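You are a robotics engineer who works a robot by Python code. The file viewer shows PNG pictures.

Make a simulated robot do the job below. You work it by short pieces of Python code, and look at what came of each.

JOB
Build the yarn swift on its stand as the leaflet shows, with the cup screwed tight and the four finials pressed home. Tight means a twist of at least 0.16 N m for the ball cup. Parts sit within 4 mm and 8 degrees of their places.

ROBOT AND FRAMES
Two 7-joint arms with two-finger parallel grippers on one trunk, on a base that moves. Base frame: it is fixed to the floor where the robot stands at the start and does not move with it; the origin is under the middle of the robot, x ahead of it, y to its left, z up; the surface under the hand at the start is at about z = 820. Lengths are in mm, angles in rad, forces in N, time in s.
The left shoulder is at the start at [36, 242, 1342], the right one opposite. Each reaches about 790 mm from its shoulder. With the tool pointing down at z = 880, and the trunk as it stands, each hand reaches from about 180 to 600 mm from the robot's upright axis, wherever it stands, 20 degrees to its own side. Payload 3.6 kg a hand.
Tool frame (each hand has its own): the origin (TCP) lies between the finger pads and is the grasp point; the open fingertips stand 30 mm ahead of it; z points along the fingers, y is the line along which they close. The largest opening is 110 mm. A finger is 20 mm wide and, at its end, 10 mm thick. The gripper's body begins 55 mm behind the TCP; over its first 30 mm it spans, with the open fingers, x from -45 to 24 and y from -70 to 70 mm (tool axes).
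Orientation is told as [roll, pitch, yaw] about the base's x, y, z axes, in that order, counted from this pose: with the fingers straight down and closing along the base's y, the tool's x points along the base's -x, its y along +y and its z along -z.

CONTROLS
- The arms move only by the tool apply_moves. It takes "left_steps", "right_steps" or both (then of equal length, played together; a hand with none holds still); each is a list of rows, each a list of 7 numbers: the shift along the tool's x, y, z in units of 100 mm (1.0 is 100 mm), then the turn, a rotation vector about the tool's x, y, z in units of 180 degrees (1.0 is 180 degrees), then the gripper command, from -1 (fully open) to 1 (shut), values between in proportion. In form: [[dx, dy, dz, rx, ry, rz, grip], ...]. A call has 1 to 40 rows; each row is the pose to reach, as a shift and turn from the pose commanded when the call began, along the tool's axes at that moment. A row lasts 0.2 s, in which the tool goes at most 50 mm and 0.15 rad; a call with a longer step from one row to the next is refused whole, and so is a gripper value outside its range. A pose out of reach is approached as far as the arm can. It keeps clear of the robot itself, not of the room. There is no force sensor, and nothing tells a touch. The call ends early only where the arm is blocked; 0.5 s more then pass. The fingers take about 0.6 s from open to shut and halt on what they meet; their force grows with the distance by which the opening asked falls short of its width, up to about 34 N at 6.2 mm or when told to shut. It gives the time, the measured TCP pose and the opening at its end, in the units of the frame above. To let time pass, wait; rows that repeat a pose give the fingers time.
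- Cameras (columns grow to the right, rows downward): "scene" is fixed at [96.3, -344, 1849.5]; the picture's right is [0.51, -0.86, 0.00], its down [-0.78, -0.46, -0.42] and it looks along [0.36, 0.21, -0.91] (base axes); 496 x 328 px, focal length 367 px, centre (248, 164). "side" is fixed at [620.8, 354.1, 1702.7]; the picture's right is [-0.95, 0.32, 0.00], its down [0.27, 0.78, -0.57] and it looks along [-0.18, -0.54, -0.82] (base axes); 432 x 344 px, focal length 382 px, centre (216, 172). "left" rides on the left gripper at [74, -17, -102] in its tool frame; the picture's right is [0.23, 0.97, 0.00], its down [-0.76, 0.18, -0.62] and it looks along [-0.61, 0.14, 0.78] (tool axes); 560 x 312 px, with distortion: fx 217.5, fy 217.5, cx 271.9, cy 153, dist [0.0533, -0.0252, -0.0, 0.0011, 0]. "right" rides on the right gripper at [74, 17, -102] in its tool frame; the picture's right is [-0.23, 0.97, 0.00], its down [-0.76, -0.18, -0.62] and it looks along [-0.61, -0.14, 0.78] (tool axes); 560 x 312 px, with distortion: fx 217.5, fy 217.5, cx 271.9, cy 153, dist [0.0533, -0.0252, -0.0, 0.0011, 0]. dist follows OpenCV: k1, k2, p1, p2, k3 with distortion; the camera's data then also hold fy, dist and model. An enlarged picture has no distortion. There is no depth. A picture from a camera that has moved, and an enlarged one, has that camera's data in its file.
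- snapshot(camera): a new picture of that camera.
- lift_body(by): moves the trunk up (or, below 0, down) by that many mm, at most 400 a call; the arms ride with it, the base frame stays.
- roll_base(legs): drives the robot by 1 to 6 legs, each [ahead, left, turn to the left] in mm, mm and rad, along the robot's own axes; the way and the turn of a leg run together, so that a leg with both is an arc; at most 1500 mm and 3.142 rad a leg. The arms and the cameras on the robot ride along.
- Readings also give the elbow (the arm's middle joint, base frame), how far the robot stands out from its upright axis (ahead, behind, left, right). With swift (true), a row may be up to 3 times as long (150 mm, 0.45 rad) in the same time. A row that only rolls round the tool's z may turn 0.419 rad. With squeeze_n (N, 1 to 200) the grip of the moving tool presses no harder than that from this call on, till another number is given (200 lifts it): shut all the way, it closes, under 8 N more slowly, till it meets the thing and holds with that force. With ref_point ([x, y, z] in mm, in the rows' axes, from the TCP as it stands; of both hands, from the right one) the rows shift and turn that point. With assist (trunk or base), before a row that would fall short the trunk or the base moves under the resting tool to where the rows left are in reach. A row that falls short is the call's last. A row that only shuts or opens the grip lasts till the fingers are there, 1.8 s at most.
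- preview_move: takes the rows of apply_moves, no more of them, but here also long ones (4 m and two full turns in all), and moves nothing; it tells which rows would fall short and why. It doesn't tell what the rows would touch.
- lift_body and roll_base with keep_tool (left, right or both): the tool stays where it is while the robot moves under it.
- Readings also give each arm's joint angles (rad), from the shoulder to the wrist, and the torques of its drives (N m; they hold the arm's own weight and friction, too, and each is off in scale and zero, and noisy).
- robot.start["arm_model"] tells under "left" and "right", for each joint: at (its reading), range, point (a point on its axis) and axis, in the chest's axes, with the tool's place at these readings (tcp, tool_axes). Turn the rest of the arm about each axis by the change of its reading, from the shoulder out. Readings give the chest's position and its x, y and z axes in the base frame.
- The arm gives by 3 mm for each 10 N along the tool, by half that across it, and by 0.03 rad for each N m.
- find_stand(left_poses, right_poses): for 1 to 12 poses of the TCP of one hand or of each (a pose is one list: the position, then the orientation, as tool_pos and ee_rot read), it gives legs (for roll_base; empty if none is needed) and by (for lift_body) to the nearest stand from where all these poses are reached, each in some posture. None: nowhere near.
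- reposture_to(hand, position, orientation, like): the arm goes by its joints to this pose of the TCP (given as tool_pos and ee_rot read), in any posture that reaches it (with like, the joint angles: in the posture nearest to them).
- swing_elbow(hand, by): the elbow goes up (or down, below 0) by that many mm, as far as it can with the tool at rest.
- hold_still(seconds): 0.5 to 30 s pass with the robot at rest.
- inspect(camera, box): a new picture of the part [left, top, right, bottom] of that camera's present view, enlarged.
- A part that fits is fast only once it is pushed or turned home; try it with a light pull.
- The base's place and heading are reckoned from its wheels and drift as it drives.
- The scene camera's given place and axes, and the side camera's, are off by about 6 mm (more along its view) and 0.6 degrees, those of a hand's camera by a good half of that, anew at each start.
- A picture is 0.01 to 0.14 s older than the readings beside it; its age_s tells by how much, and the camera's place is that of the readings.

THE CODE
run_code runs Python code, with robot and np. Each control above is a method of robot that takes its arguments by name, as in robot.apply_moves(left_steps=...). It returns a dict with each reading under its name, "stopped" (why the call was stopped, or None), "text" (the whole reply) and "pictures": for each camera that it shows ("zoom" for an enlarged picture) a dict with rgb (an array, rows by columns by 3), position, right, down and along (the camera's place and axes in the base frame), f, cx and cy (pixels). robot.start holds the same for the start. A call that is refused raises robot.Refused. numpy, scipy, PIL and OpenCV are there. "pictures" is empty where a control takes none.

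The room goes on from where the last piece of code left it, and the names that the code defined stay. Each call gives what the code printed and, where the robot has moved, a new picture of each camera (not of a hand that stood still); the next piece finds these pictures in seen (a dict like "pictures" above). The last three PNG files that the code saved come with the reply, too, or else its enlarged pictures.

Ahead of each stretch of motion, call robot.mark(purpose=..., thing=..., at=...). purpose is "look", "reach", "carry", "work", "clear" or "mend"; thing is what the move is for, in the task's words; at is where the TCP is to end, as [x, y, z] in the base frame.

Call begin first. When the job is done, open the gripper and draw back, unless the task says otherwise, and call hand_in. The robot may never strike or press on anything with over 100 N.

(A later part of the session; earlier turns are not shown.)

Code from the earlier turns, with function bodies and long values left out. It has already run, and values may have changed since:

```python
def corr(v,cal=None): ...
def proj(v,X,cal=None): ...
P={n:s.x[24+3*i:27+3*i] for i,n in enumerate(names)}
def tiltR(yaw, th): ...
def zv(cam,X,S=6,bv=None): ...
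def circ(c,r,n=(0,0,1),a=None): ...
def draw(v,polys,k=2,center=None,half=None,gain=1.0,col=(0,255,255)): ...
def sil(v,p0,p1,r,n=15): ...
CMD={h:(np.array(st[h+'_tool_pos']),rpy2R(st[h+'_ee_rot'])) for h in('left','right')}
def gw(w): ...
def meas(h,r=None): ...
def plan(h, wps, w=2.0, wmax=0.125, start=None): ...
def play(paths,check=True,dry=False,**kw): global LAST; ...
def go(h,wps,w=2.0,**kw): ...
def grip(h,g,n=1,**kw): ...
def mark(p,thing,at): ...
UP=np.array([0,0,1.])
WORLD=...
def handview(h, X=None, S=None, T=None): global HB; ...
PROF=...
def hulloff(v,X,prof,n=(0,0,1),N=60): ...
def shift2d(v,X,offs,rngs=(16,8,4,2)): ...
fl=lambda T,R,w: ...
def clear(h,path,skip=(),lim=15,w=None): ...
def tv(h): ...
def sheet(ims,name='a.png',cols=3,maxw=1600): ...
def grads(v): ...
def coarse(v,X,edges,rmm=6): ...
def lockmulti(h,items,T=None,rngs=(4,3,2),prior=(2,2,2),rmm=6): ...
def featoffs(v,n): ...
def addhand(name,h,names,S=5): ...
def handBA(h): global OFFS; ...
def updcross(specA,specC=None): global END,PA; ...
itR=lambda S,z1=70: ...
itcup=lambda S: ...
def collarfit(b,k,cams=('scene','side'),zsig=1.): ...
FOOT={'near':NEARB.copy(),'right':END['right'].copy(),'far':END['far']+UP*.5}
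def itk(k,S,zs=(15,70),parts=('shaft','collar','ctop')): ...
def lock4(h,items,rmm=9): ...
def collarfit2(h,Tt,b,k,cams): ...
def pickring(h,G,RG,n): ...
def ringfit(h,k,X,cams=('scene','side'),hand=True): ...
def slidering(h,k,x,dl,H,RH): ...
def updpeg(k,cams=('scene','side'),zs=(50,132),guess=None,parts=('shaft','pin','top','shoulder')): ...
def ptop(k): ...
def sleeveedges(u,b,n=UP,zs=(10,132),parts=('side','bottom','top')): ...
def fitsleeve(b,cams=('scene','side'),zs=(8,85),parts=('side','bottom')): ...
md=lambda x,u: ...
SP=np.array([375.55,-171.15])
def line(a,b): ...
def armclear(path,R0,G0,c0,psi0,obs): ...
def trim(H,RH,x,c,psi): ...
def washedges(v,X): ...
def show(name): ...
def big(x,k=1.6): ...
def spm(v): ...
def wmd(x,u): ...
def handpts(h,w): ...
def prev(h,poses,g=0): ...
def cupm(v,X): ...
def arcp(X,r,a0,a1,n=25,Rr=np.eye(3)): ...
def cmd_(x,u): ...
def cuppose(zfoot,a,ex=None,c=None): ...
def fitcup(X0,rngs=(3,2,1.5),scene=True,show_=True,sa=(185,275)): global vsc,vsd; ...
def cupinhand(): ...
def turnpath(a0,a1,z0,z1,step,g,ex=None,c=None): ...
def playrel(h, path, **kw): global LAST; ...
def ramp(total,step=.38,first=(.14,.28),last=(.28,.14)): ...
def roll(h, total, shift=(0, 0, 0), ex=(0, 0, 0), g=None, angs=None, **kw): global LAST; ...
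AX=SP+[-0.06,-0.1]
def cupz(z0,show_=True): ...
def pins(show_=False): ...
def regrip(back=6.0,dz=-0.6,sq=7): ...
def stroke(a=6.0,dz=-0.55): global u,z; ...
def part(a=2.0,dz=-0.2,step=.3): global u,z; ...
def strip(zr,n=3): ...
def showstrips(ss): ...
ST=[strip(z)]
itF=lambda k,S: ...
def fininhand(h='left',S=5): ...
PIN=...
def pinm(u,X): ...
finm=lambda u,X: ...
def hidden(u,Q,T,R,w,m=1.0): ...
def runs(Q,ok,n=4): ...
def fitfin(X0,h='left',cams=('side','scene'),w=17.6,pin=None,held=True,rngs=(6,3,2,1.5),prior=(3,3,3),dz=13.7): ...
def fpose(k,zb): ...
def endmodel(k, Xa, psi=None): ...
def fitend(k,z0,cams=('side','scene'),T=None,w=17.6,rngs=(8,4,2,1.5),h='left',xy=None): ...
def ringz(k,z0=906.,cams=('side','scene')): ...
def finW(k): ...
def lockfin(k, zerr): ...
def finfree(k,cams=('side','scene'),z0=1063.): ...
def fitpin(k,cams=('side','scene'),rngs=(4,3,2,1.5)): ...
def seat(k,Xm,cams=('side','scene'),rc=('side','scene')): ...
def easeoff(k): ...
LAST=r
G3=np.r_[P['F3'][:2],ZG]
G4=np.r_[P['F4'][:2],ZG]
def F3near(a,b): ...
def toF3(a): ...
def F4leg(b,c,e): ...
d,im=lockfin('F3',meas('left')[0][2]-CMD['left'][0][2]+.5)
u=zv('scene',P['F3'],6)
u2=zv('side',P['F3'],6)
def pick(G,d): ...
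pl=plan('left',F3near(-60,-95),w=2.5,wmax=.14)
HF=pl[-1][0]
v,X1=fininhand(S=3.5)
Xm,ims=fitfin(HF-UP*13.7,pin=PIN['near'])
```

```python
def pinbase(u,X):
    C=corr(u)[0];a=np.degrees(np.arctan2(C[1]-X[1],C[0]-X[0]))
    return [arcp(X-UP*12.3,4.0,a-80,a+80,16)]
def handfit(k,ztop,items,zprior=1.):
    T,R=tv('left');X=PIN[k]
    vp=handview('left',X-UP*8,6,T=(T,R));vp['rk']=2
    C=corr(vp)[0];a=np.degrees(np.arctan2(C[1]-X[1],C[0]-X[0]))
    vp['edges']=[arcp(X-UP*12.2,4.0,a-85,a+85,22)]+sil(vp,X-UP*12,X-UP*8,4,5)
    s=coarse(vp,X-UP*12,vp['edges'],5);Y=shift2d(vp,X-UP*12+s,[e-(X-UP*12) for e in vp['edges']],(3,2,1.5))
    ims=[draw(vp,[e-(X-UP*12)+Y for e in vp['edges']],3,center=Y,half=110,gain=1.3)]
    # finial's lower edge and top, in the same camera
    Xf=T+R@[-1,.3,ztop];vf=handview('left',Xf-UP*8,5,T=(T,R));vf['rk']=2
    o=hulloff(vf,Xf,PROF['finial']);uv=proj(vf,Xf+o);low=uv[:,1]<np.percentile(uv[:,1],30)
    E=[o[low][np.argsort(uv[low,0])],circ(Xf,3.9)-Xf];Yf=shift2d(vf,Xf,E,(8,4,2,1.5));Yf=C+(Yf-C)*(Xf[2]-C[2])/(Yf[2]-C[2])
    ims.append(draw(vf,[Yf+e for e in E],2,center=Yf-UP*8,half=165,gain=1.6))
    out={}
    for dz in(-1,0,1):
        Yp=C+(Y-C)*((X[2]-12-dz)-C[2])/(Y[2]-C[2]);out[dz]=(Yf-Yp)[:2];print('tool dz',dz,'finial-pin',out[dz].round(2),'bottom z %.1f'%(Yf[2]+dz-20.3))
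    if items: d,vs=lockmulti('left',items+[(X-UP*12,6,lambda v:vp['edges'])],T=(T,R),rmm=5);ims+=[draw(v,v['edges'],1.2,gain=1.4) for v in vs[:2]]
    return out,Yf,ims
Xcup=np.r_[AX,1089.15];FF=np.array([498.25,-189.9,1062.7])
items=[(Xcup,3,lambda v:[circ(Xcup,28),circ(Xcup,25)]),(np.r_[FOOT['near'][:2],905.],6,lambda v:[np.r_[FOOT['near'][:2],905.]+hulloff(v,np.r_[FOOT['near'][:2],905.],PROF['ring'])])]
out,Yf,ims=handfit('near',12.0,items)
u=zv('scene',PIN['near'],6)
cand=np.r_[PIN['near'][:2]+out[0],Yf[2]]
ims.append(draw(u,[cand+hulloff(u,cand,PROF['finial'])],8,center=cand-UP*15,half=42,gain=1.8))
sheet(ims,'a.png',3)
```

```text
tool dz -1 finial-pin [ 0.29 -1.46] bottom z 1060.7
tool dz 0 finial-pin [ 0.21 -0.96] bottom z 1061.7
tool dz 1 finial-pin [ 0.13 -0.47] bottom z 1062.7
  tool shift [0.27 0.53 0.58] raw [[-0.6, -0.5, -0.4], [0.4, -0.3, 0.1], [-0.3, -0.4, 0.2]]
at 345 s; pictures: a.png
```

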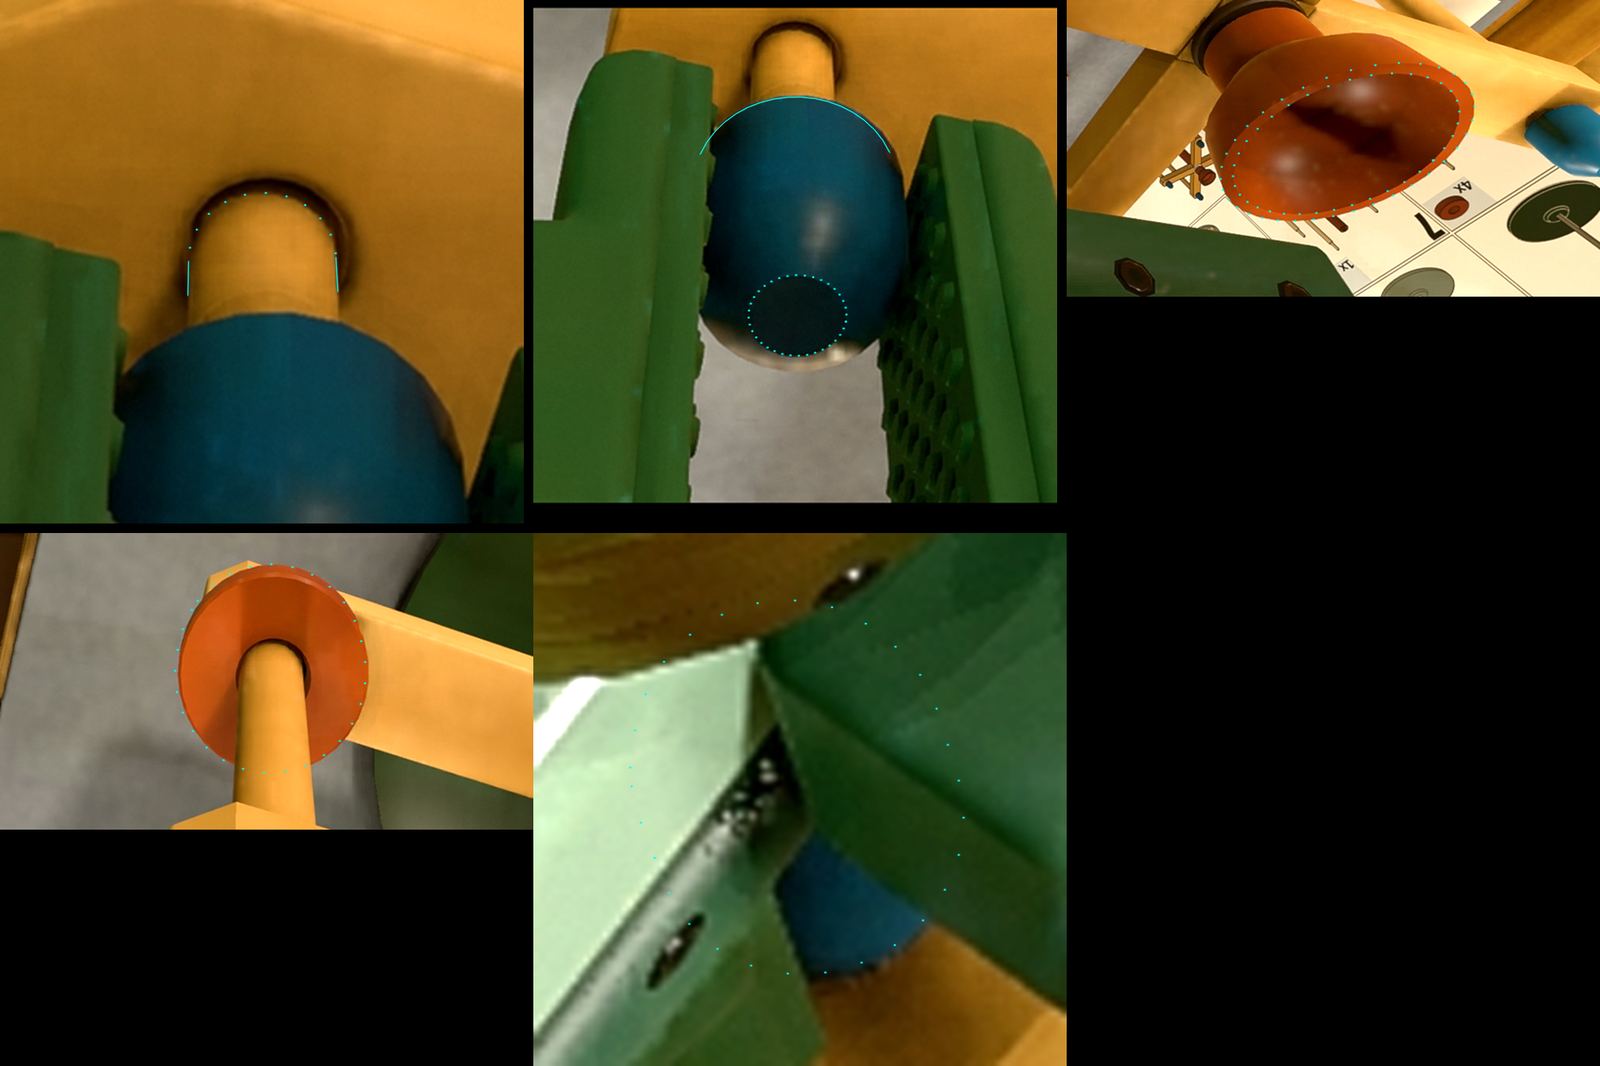

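```python
Rf=CMD['left'][1]
CMD['left']=(np.r_[PIN['near'][:2]+[.3,-1.1],1061.5+34],Rf);e0=meas('left')[0]-CMD['left'][0]
mark('carry','finial',fpose('near',1047.5))
go('left',[(fpose('near',1056),Rf,None,4),(fpose('near',1047.5),Rf,None,3.5)],w=1)
print('lag',meas('left')[0]-CMD['left'][0]-e0)
v,X1=fininhand()
r_,i2=ringz('near',905.,('scene',))
v2=handview('left',PIN['near'],2,T=tv('left'))
sheet([draw(v,v['edges'],1.4,gain=1.6),draw(v2,[],1.4,gain=1.4),i2[0]],'a.png',2)
```

```text
left t 346.6 TCP [ 248.8 -150.9 1078.7] -cmd [-2.7  0.6 -2.8] rot err [ 0.005  -0.0004 -0.0019] w 18.1 elbow [407.2, 91.3, 1268.8] q [1.496, 0.038, -1.6, 1.939, 2.066, -1.939, 1.222] tau [11.65, -1.29, 6.87, 1.16, -0.32, 0.21, 0.05] chest [20.5, -8.3, 1312.1]
lag [-1.7  0.6  0.1]
finial top in hand (at nominal depth) [-1.68  0.01 12.59]
ring near [ 252.09 -150.77  903.09]
at 347 s; pictures: scene, left, side, a.png
```

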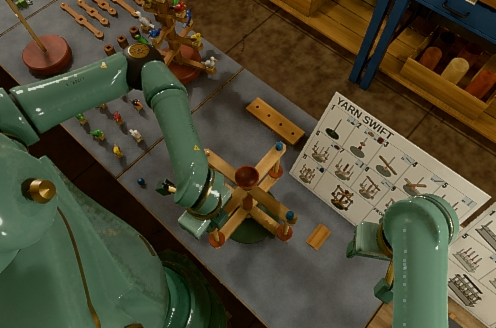

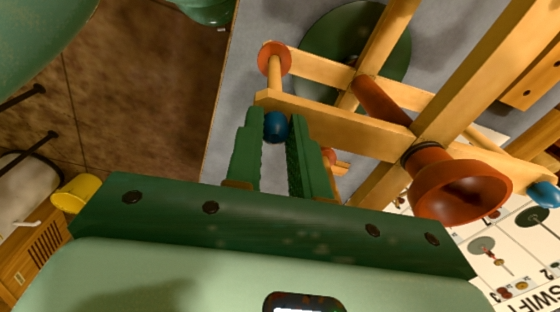

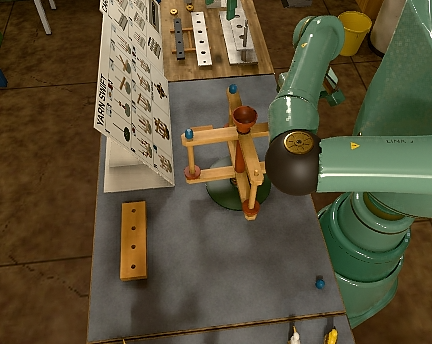

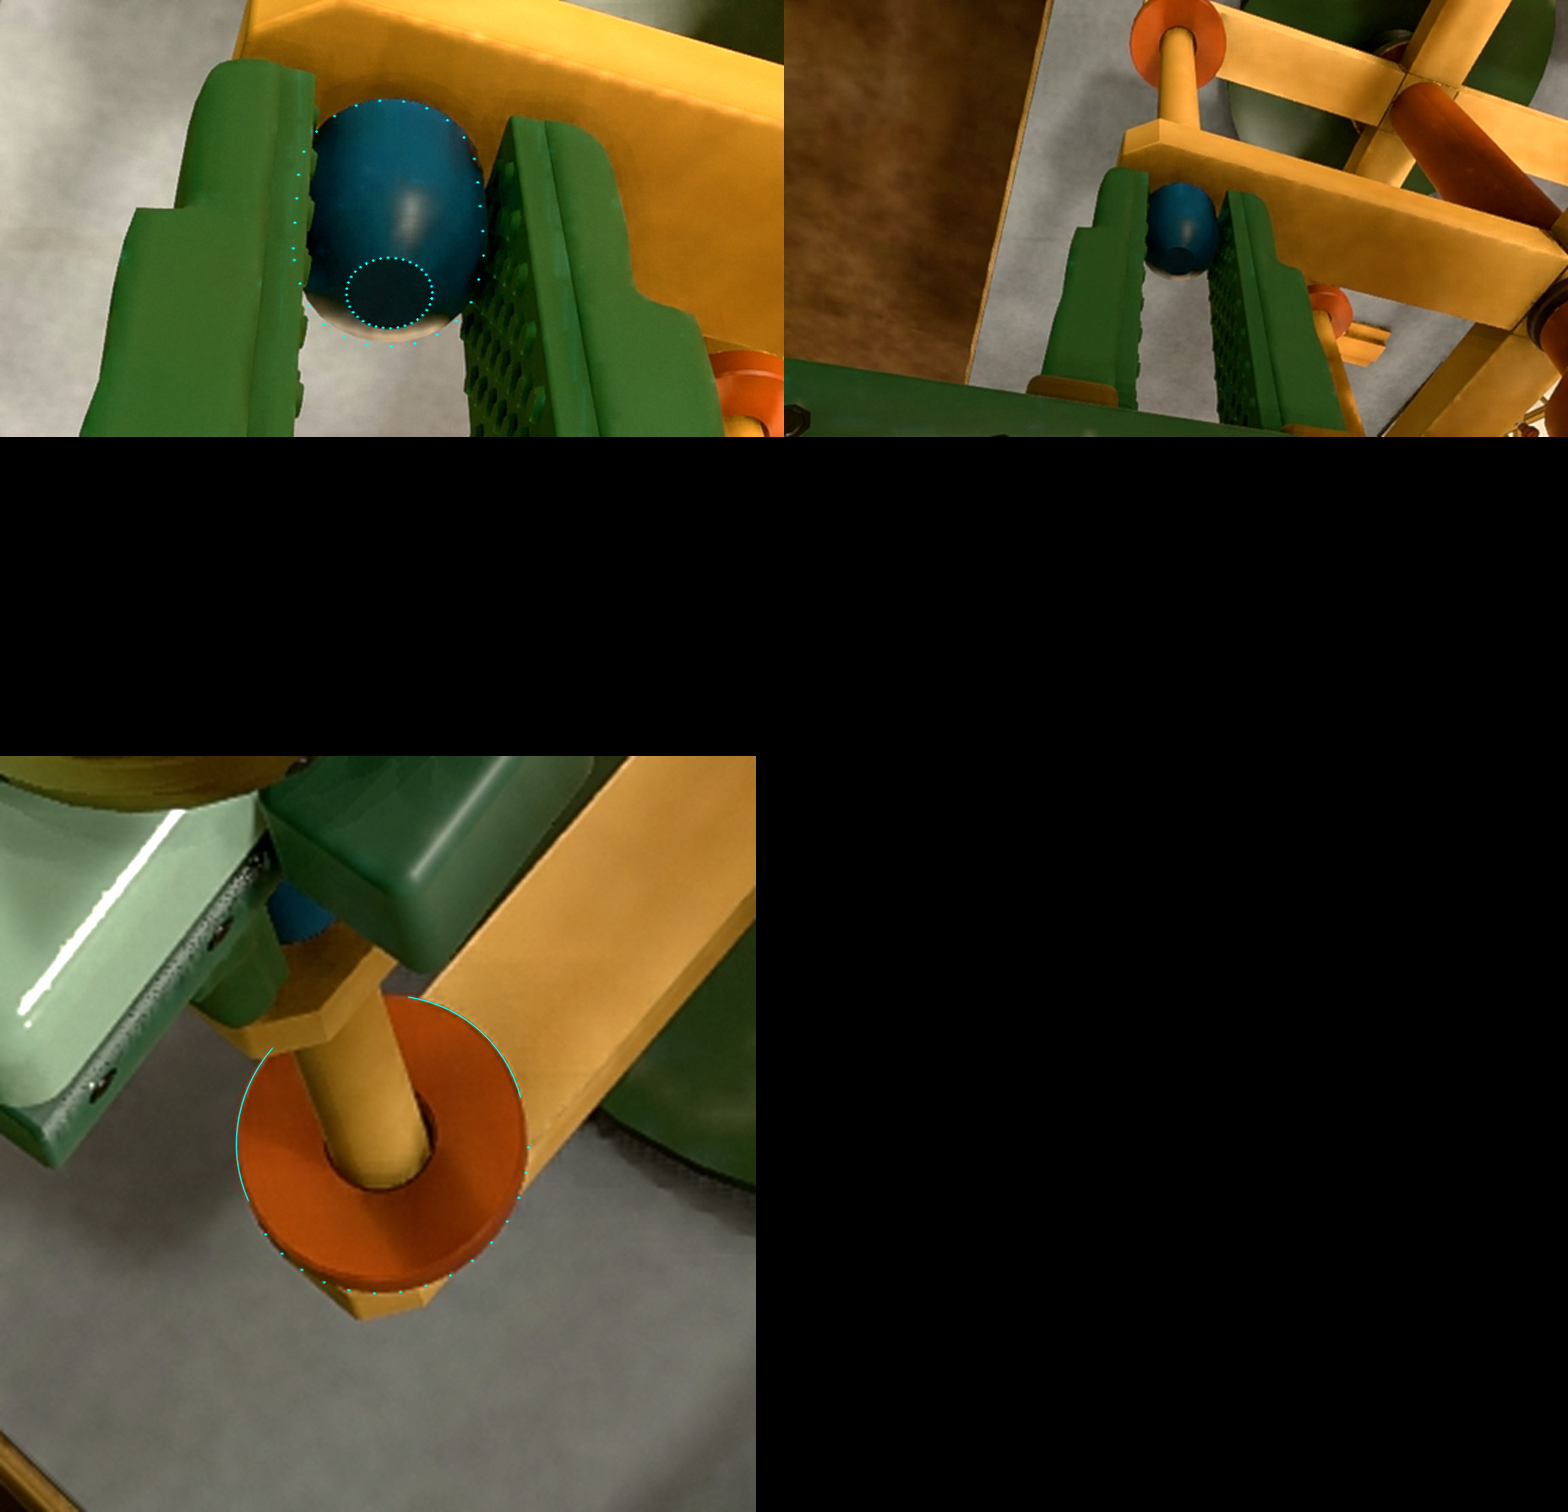

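```python
mark('work','finial',fpose('near',1036))
go('left',[(fpose('near',1031)+[.5,0,0],Rf,None,4)],w=1)
lag=meas('left')[0]-CMD['left'][0]-e0;print('lag',lag,'-> finial bottom',1031+lag[2])
v,X1=fininhand()
r_,i2=ringz('near',899.,('scene',))
sheet([draw(v,v['edges'],1.4,gain=1.6),i2[0]],'a.png',2)
```

```text
left t 348.2 TCP [ 249.7 -150.1 1067.3] -cmd [-2.3  1.4  2.3] rot err [ 0.0015 -0.0062  0.0011] w 17.8 elbow [407.1, 92.8, 1259.2] q [1.468, 0.04, -1.618, 1.932, 2.023, -1.927, 1.213] tau [8.1, -1.97, 2.15, 1.62, 0.14, 0.62, 0.12] chest [20.3, -7.9, 1312.3]
lag [-1.3  1.4  5.2] -> finial bottom 1036.2
finial top in hand (at nominal depth) [-1.75  0.23 12.51]
ring near [ 252.08 -151.25  896.52]
at 348 s; pictures: scene, left, side, a.png
```

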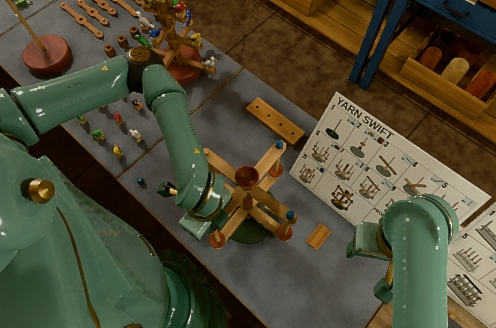

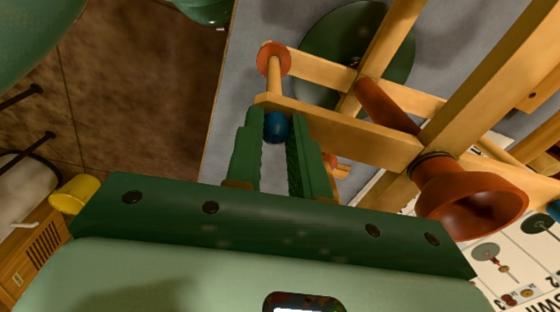

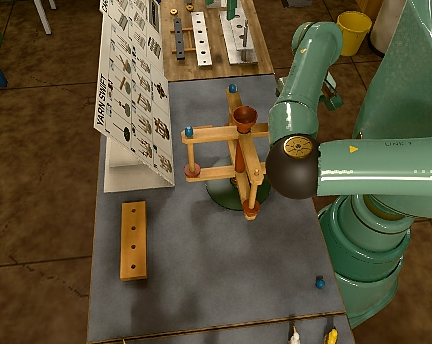

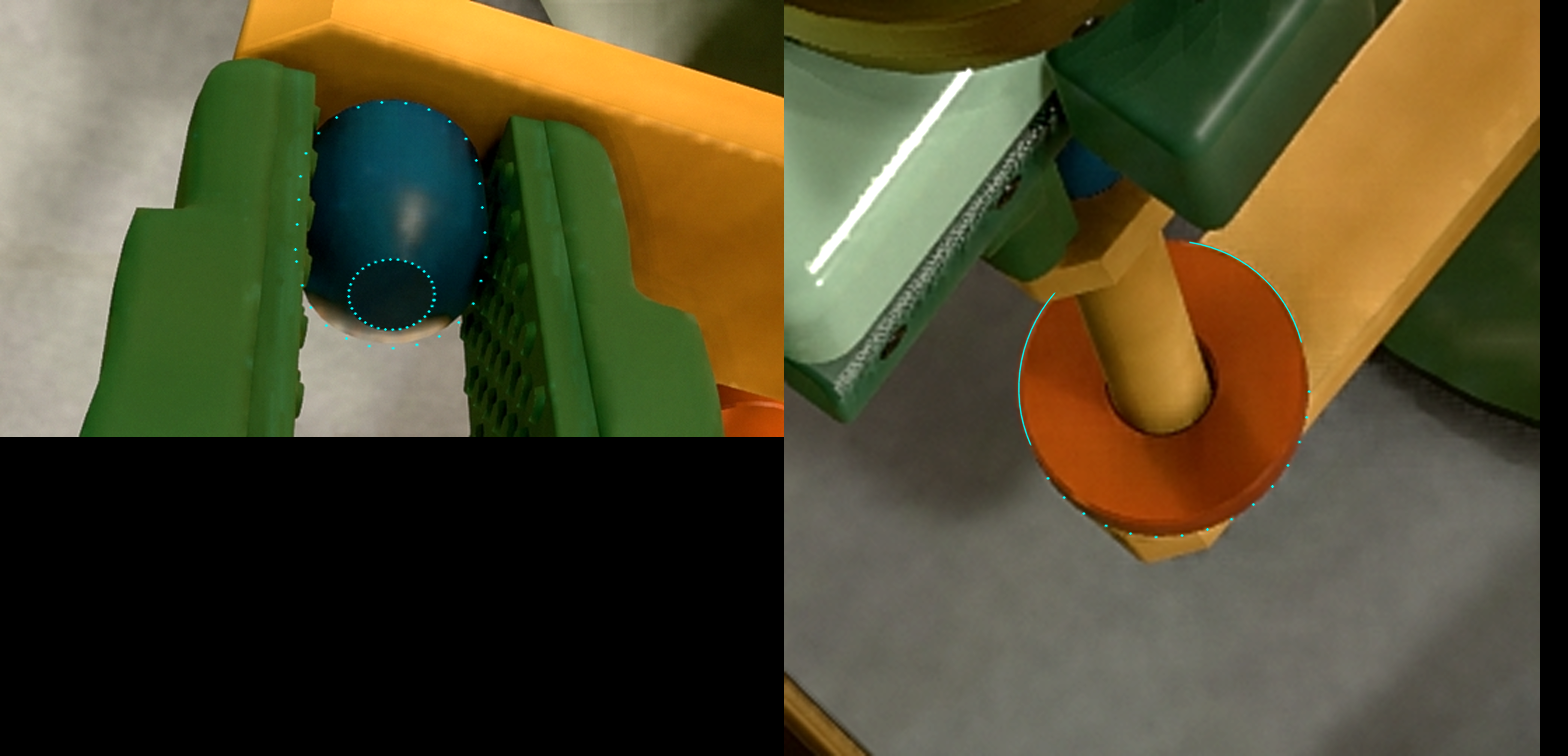

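```python
easeoff('near');finW('near');WORLD.pop('F3',None)
T0=CMD['left'][0];Rn=tiltR(-85,0)
pl=plan('left',[(T0+UP*32,Rf,None,15),(np.r_[280,-30,1095],Rn,None,45),(np.r_[305,110,970],Rn,None,45),(G4+UP*55,Rn,None,35),(G4+UP*28,Rn,None,18)],w=2)
clear('left',pl+[(G4,Rn,gw(29))],skip=('F4',),lim=22)
mark('reach','finial',G4+UP*28)
play({'left':pl})
d,im=lockfin('F4',meas('left')[0][2]-CMD['left'][0][2]+.3)
X,ims=finfree('near');r_,i2=ringz('near',905.);print(X[2]-r_[2])
Xl,i3=fitpin('left')
sheet([im]+ims+i3,'a.png',3)
```

```text
left t 349.2 TCP [ 248.4 -150.6 1074.9] -cmd [-3.1  0.9 -1.4] rot err [ 0.0036 -0.0043 -0.0009] w 17.8 elbow [406.1, 89.4, 1261.0] q [1.48, 0.04, -1.6, 1.941, 2.051, -1.948, 1.229] tau [11.44, -1.16, 7.27, 1.55, -0.09, 0.39, 0.03] chest [19.6, -8.3, 1312.1]
left t 349.7 TCP [ 247.6 -150.7 1074.9] -cmd [-3.9  0.8 -1.4] rot err [ 0.0036 -0.0043 -0.0009] w 33.8 elbow [405.6, 88.2, 1263.6] q [1.478, 0.037, -1.602, 1.941, 2.049, -1.948, 1.23] tau [11.52, -1.32, 6.9, 1.1, -0.23, 0.22, 0.04] chest [19.4, -8.2, 1312.2]
left 16 rows; near: {('finger', 'pegN'): (9.6, 0), ('finger', 'upB'): (9.2, 0), ('finger', 'finnear'): (8.0, 1), ('finger', 'table'): (4.0, 15)} ik True q [ 0.79  1.05 -1.73  2.2   1.05 -1.39  0.64] elbow [ 319.  413. 1175.]
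left t 353.1 TCP [291.9 157.8 877.3] -cmd [-4.1  0.9 -2.9] rot err [0.003  0.0003 0.0005] w 33.8 elbow [323.2, 420.8, 1188.4] q [0.846, 1.089, -1.749, 2.29, 1.093, -1.45, 0.691] tau [5.47, 4.05, 3.59, 4.92, -0.35, 0.23, 0.12] chest [20.3, -6.7, 1312.5]
tool shift [-2.    1.53 -2.6 ]
finial near [ 251.59 -151.95 1062.56]
ring near [ 252.24 -151.84  905.21]
157.34165809061096
pin left [ 394.06  -47.41 1052.56] [-0.52  0.38 -0.44]
at 353 s; pictures: scene, left, side, a.png
```

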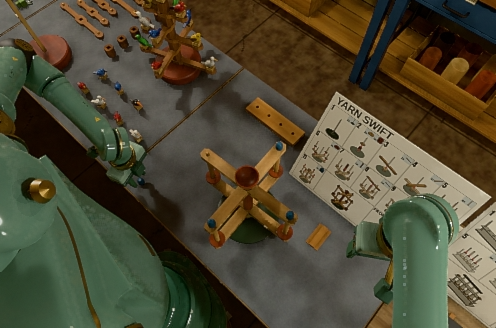

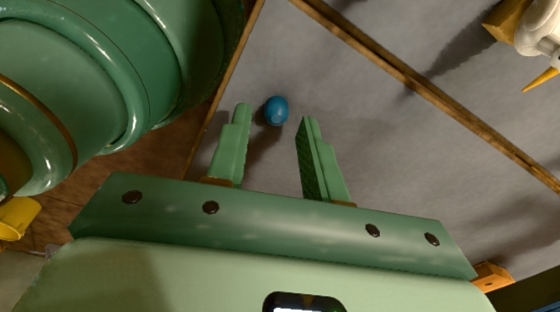

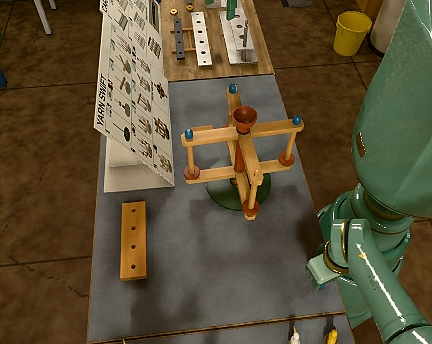

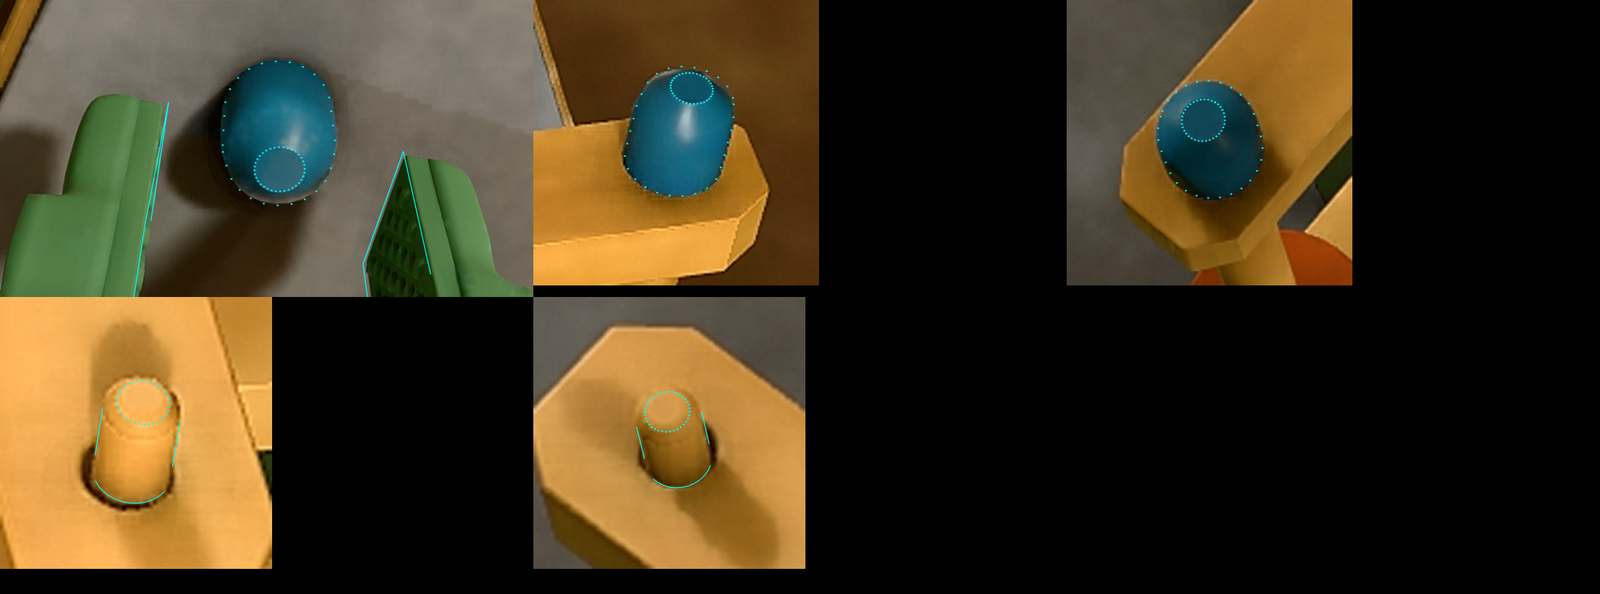

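```python
PIN['left']=np.r_[Xl[:2],1053.];FOOT['left']=np.r_[Xl[:2],885.]
pick(G4,d)
Rl=tiltR(-95,0);HF=PIN['left']+UP*41
pl=plan('left',[(G4+UP*28,Rn,None,15),(np.r_[335,105,980],Rn,None,44),(np.r_[380,20,1100],Rl,None,45),(HF+[-2,8,14],Rl,None,35),(HF,Rl,None,10)],w=2.5)
clear('left',pl,skip=('F4',),lim=20,w=18)
mark('carry','finial',HF)
play({'left':pl})
v,X1=fininhand(S=3.5)
Xm,ims=fitfin(HF-UP*13.7,pin=PIN['left'])
out,Yf,im2=handfit('left',13.6,None)
sheet(ims+im2,'a.png',2)
```

```text
left t 354.9 TCP [294.9 156.4 852.7] -cmd [-1.1 -0.5  0.5] rot err [0.0038 0.0023 0.0005] w 29.3 elbow [322.5, 415.4, 1177.1] q [0.813, 1.047, -1.752, 2.203, 1.049, -1.393, 0.658] tau [5.47, 3.62, 3.59, 4.39, -0.32, 0.28, 0.03] chest [20.3, -6.7, 1312.5]
finial top in hand (at nominal depth) [ 0.44 -0.95 14.15]
left t 355.4 TCP [295.2 156.3 852.3] -cmd [-0.8 -0.6  0.1] rot err [ 0.0038  0.0023 -0.0015] w 17.3 elbow [322.5, 415.4, 1177.1] q [0.813, 1.045, -1.752, 2.199, 1.049, -1.391, 0.656] tau [5.97, 3.84, 3.55, 4.67, -0.29, 0.21, 0.09] chest [20.3, -6.7, 1312.5]
left 14 rows; near: {('finger', 'table'): (7.5, 0), ('finger', 'pegL'): (11.0, 13)} ik True q [ 1.51  0.52 -1.53  1.98  2.11 -1.95  0.78] elbow [ 432.  239. 1279.]
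left t 358.5 TCP [ 392.7  -48.4 1095.4] -cmd [-1.4 -1.   1.4] rot err [ 0.0009 -0.0011 -0.0009] w 17.5 elbow [433.0, 236.5, 1282.4] q [1.524, 0.524, -1.538, 1.988, 2.107, -1.939, 0.784] tau [12.96, -0.18, 6.95, 1.27, -0.37, 0.26, 0.11] chest [20.4, -6.8, 1312.5]
finial top in hand (at nominal depth) [ 0.13  0.4  13.72]
finial top [ 395.07  -47.13 1082.29] ('vs pin', array([1.01, 0.28]), 'bottom z 1061.99')
tool dz -1 finial-pin [ 1.34 -1.35] bottom z 1059.1
tool dz 0 finial-pin [ 1.26 -0.86] bottom z 1060.1
tool dz 1 finial-pin [ 1.19 -0.37] bottom z 1061.1
at 359 s; pictures: scene, left, side, a.png
```

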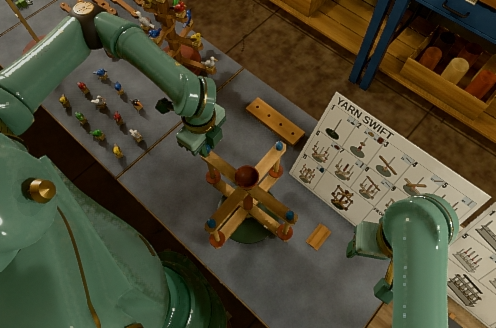

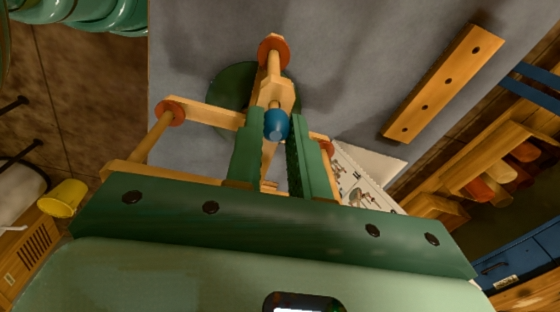

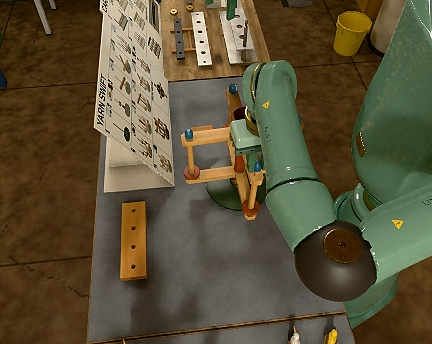

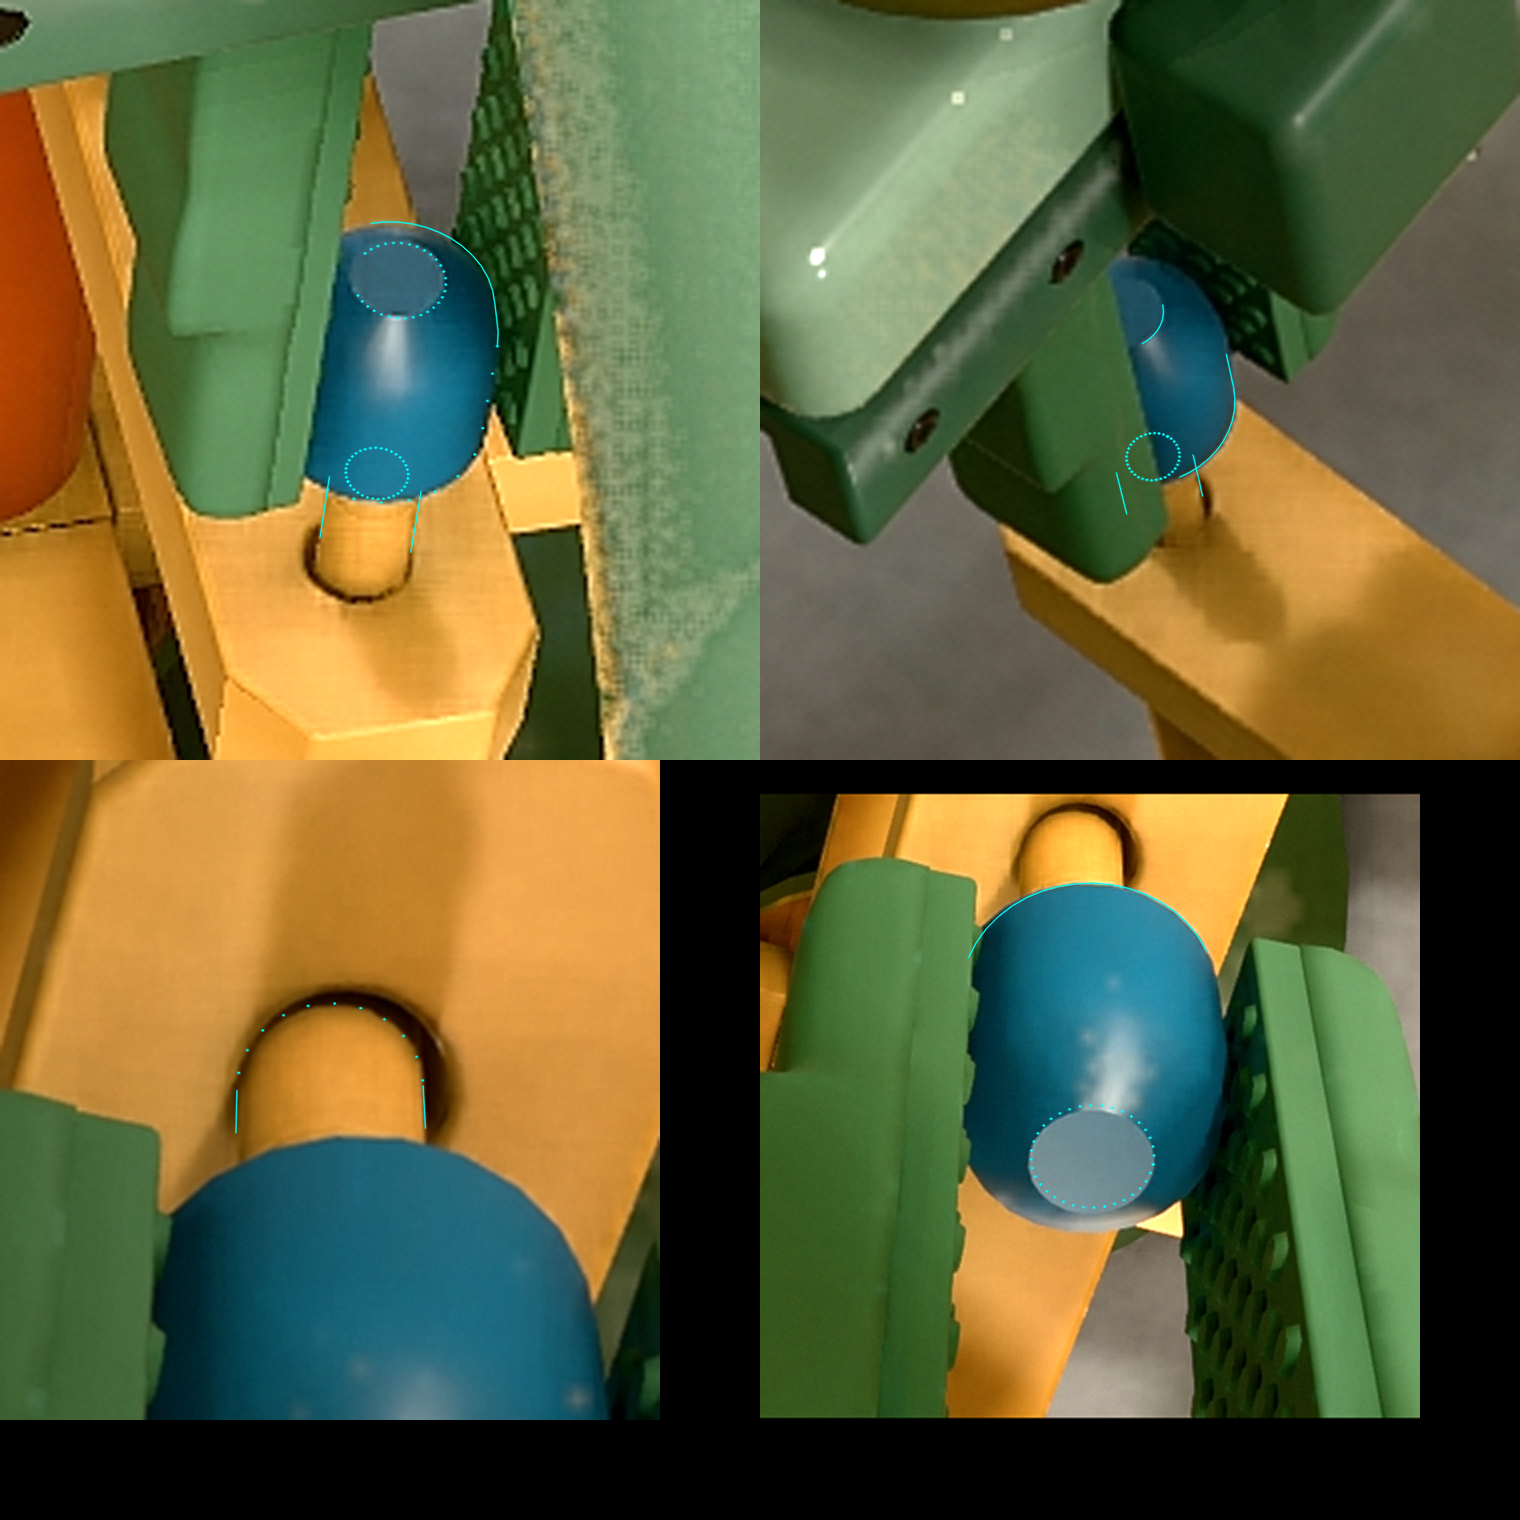

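```python
seat('left',np.r_[PIN['left'][:2]+[1.05,.2],Xm[2]])
```

```text
left t 359.8 TCP [ 393.5  -49.1 1079.7] -cmd [-0.6 -1.7 -1.8] rot err [ 0.0029 -0.0013 -0.0009] w 17.5 elbow [430.8, 238.0, 1271.4] q [1.487, 0.524, -1.546, 1.983, 2.059, -1.922, 0.771] tau [13.14, -0.29, 6.9, 1.2, -0.41, 0.26, 0.05] chest [20.4, -6.9, 1312.5]
finial top [ 394.84  -47.21 1067.35] ('vs pin', array([0.77, 0.2 ]), 'bottom z 1047.05')
finial top in hand (at nominal depth) [ 0.11  0.41 13.7 ]
lag -1.211501314353427
left t 361.2 TCP [ 391.4  -48.7 1068.4] -cmd [-2.7 -1.3  3.4] rot err [-0.0033 -0.0037 -0.0009] w 17.5 elbow [427.2, 237.9, 1265.8] q [1.459, 0.522, -1.552, 1.979, 2.018, -1.906, 0.761] tau [8.48, -0.82, 3.07, 0.54, -0.38, 0.3, 0.06] chest [19.3, -8.7, 1312.4]
finial top [ 393.78  -47.69 1056.07] ('vs pin', array([-0.28, -0.28]), 'bottom z 1035.77')
finial top in hand (at nominal depth) [ 0.01  0.27 13.66]
ring left [394.06 -47.89 898.56]
finial-ring 157.51 force ~16 N
at 361 s; pictures: scene, left, side, a.png
```

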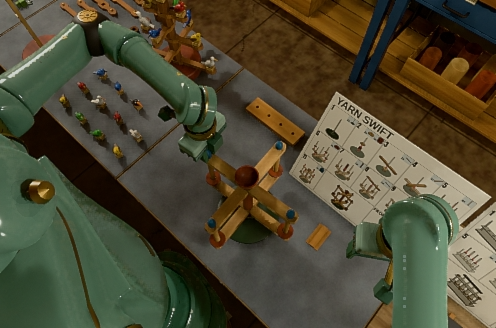

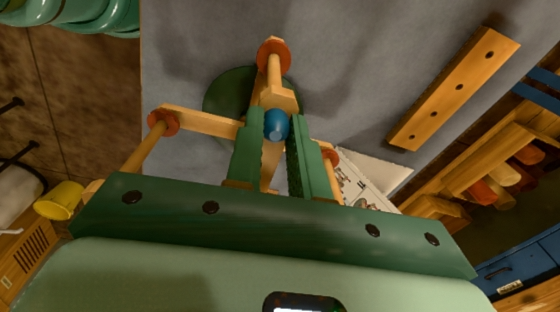

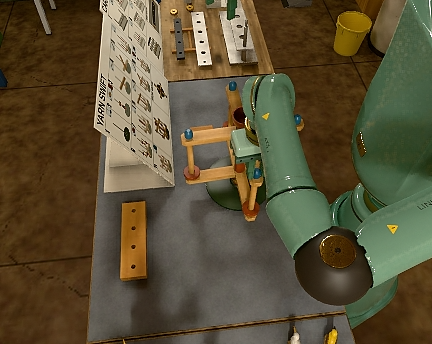

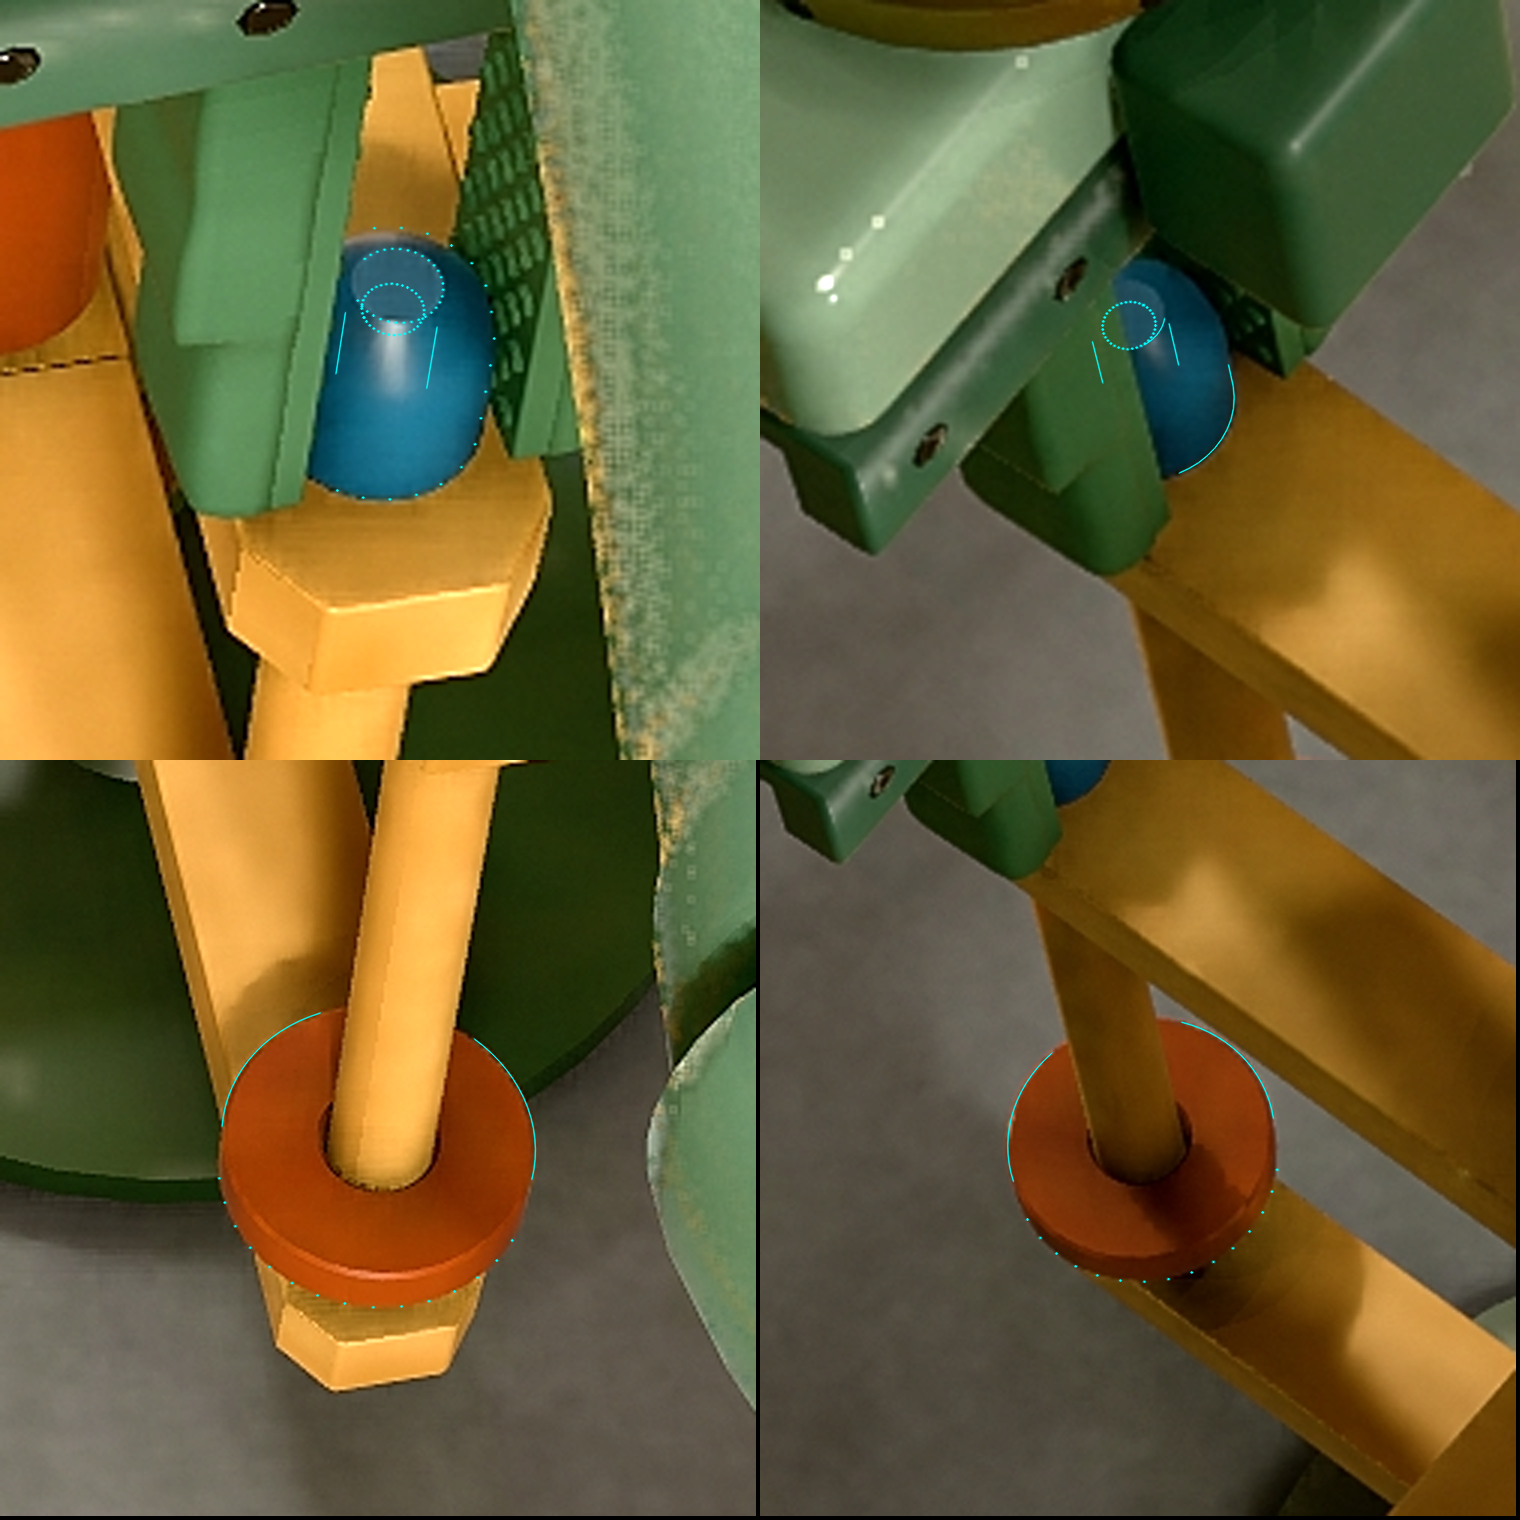

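```python
easeoff('left');finW('left');WORLD.pop('F4',None)
T0=CMD['left'][0];PL=np.array([420,200,1130.])
pl=plan('left',[(T0+UP*34,Rl,None,15),(T0+[5,60,50],Rl,gw(70),40),(PL,Rl,-1,42)],w=2)
clear('left',pl,lim=22)
mark('clear','finial',PL)
play({'left':pl})
ims=[]
for k in('far','right','near','left'):
    X,i_=finfree(k);ims+=i_;r_,_=ringz(k,905.);print('     finial-ring %.2f'%(X[2]-r_[2]))
sheet(ims,'b.png',4)
z,u=cupz(1089.15,False);ST.append(strip(z))
a=zv('side',np.r_[SP,960],2.4);b=zv('scene',np.r_[SP,980],2.8)
sheet([draw(a,[],2,gain=1.3),draw(b,[],2,gain=1.5)],'a.png',2)
```

```text
left t 362.7 TCP [ 392.6  -48.5 1075.5] -cmd [-1.5 -1.1 -0.8] rot err [0.     0.     0.0001] w 17.5 elbow [429.8, 240.5, 1268.2] q [1.478, 0.524, -1.552, 1.983, 2.042, -1.911, 0.766] tau [12.73, 0.09, 6.86, 1.49, -0.36, 0.21, 0.05] chest [20.5, -8.6, 1312.3]
left t 363.3 TCP [ 393.   -48.6 1075.1] -cmd [-1.1 -1.2 -1.2] rot err [-0.002   0.0002  0.0001] w 33.5 elbow [429.8, 240.5, 1268.2] q [1.477, 0.524, -1.552, 1.979, 2.04, -1.911, 0.764] tau [13.86, -0.88, 6.72, 1.12, -0.28, 0.18, 0.09] chest [20.6, -8.5, 1312.3]
left 11 rows; near: {('finger', 'pegL'): (8.3, 0), ('finger', 'upD'): (8.9, 0), ('finger', 'finleft'): (8.0, 0)} ik True q [ 1.52  1.39 -1.41  2.3   2.23 -1.98  0.26] elbow [ 306.  466. 1306.]
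left t 366.1 TCP [ 418.1  199.2 1128.1] -cmd [-1.9 -0.8 -1.9] rot err [-0.0061 -0.0005 -0.0029] w 107.6 elbow [307.1, 467.1, 1307.8] q [1.518, 1.389, -1.419, 2.311, 2.232, -1.97, 0.26] tau [7.59, 0.17, 5.8, 0.46, -0.27, 0.12, 0.12] chest [20.8, -6.8, 1311.3]
finial far [ 499.55 -190.48 1062.82]
ring far [ 499.63 -190.52  905.4 ]
     finial-ring 157.42
finial right [ 356.48 -294.84 1063.08]
ring right [ 357.8  -295.71  902.34]
     finial-ring 160.74
finial near [ 251.34 -152.81 1062.79]
ring near [ 251.87 -153.22  905.27]
     finial-ring 157.52
finial left [ 394.18  -48.23 1062.42]
ring left [394.59 -48.66 905.14]
     finial-ring 157.28
cup foot z 1047.14
at 366 s; pictures: scene, left, side, b.png, a.png
```

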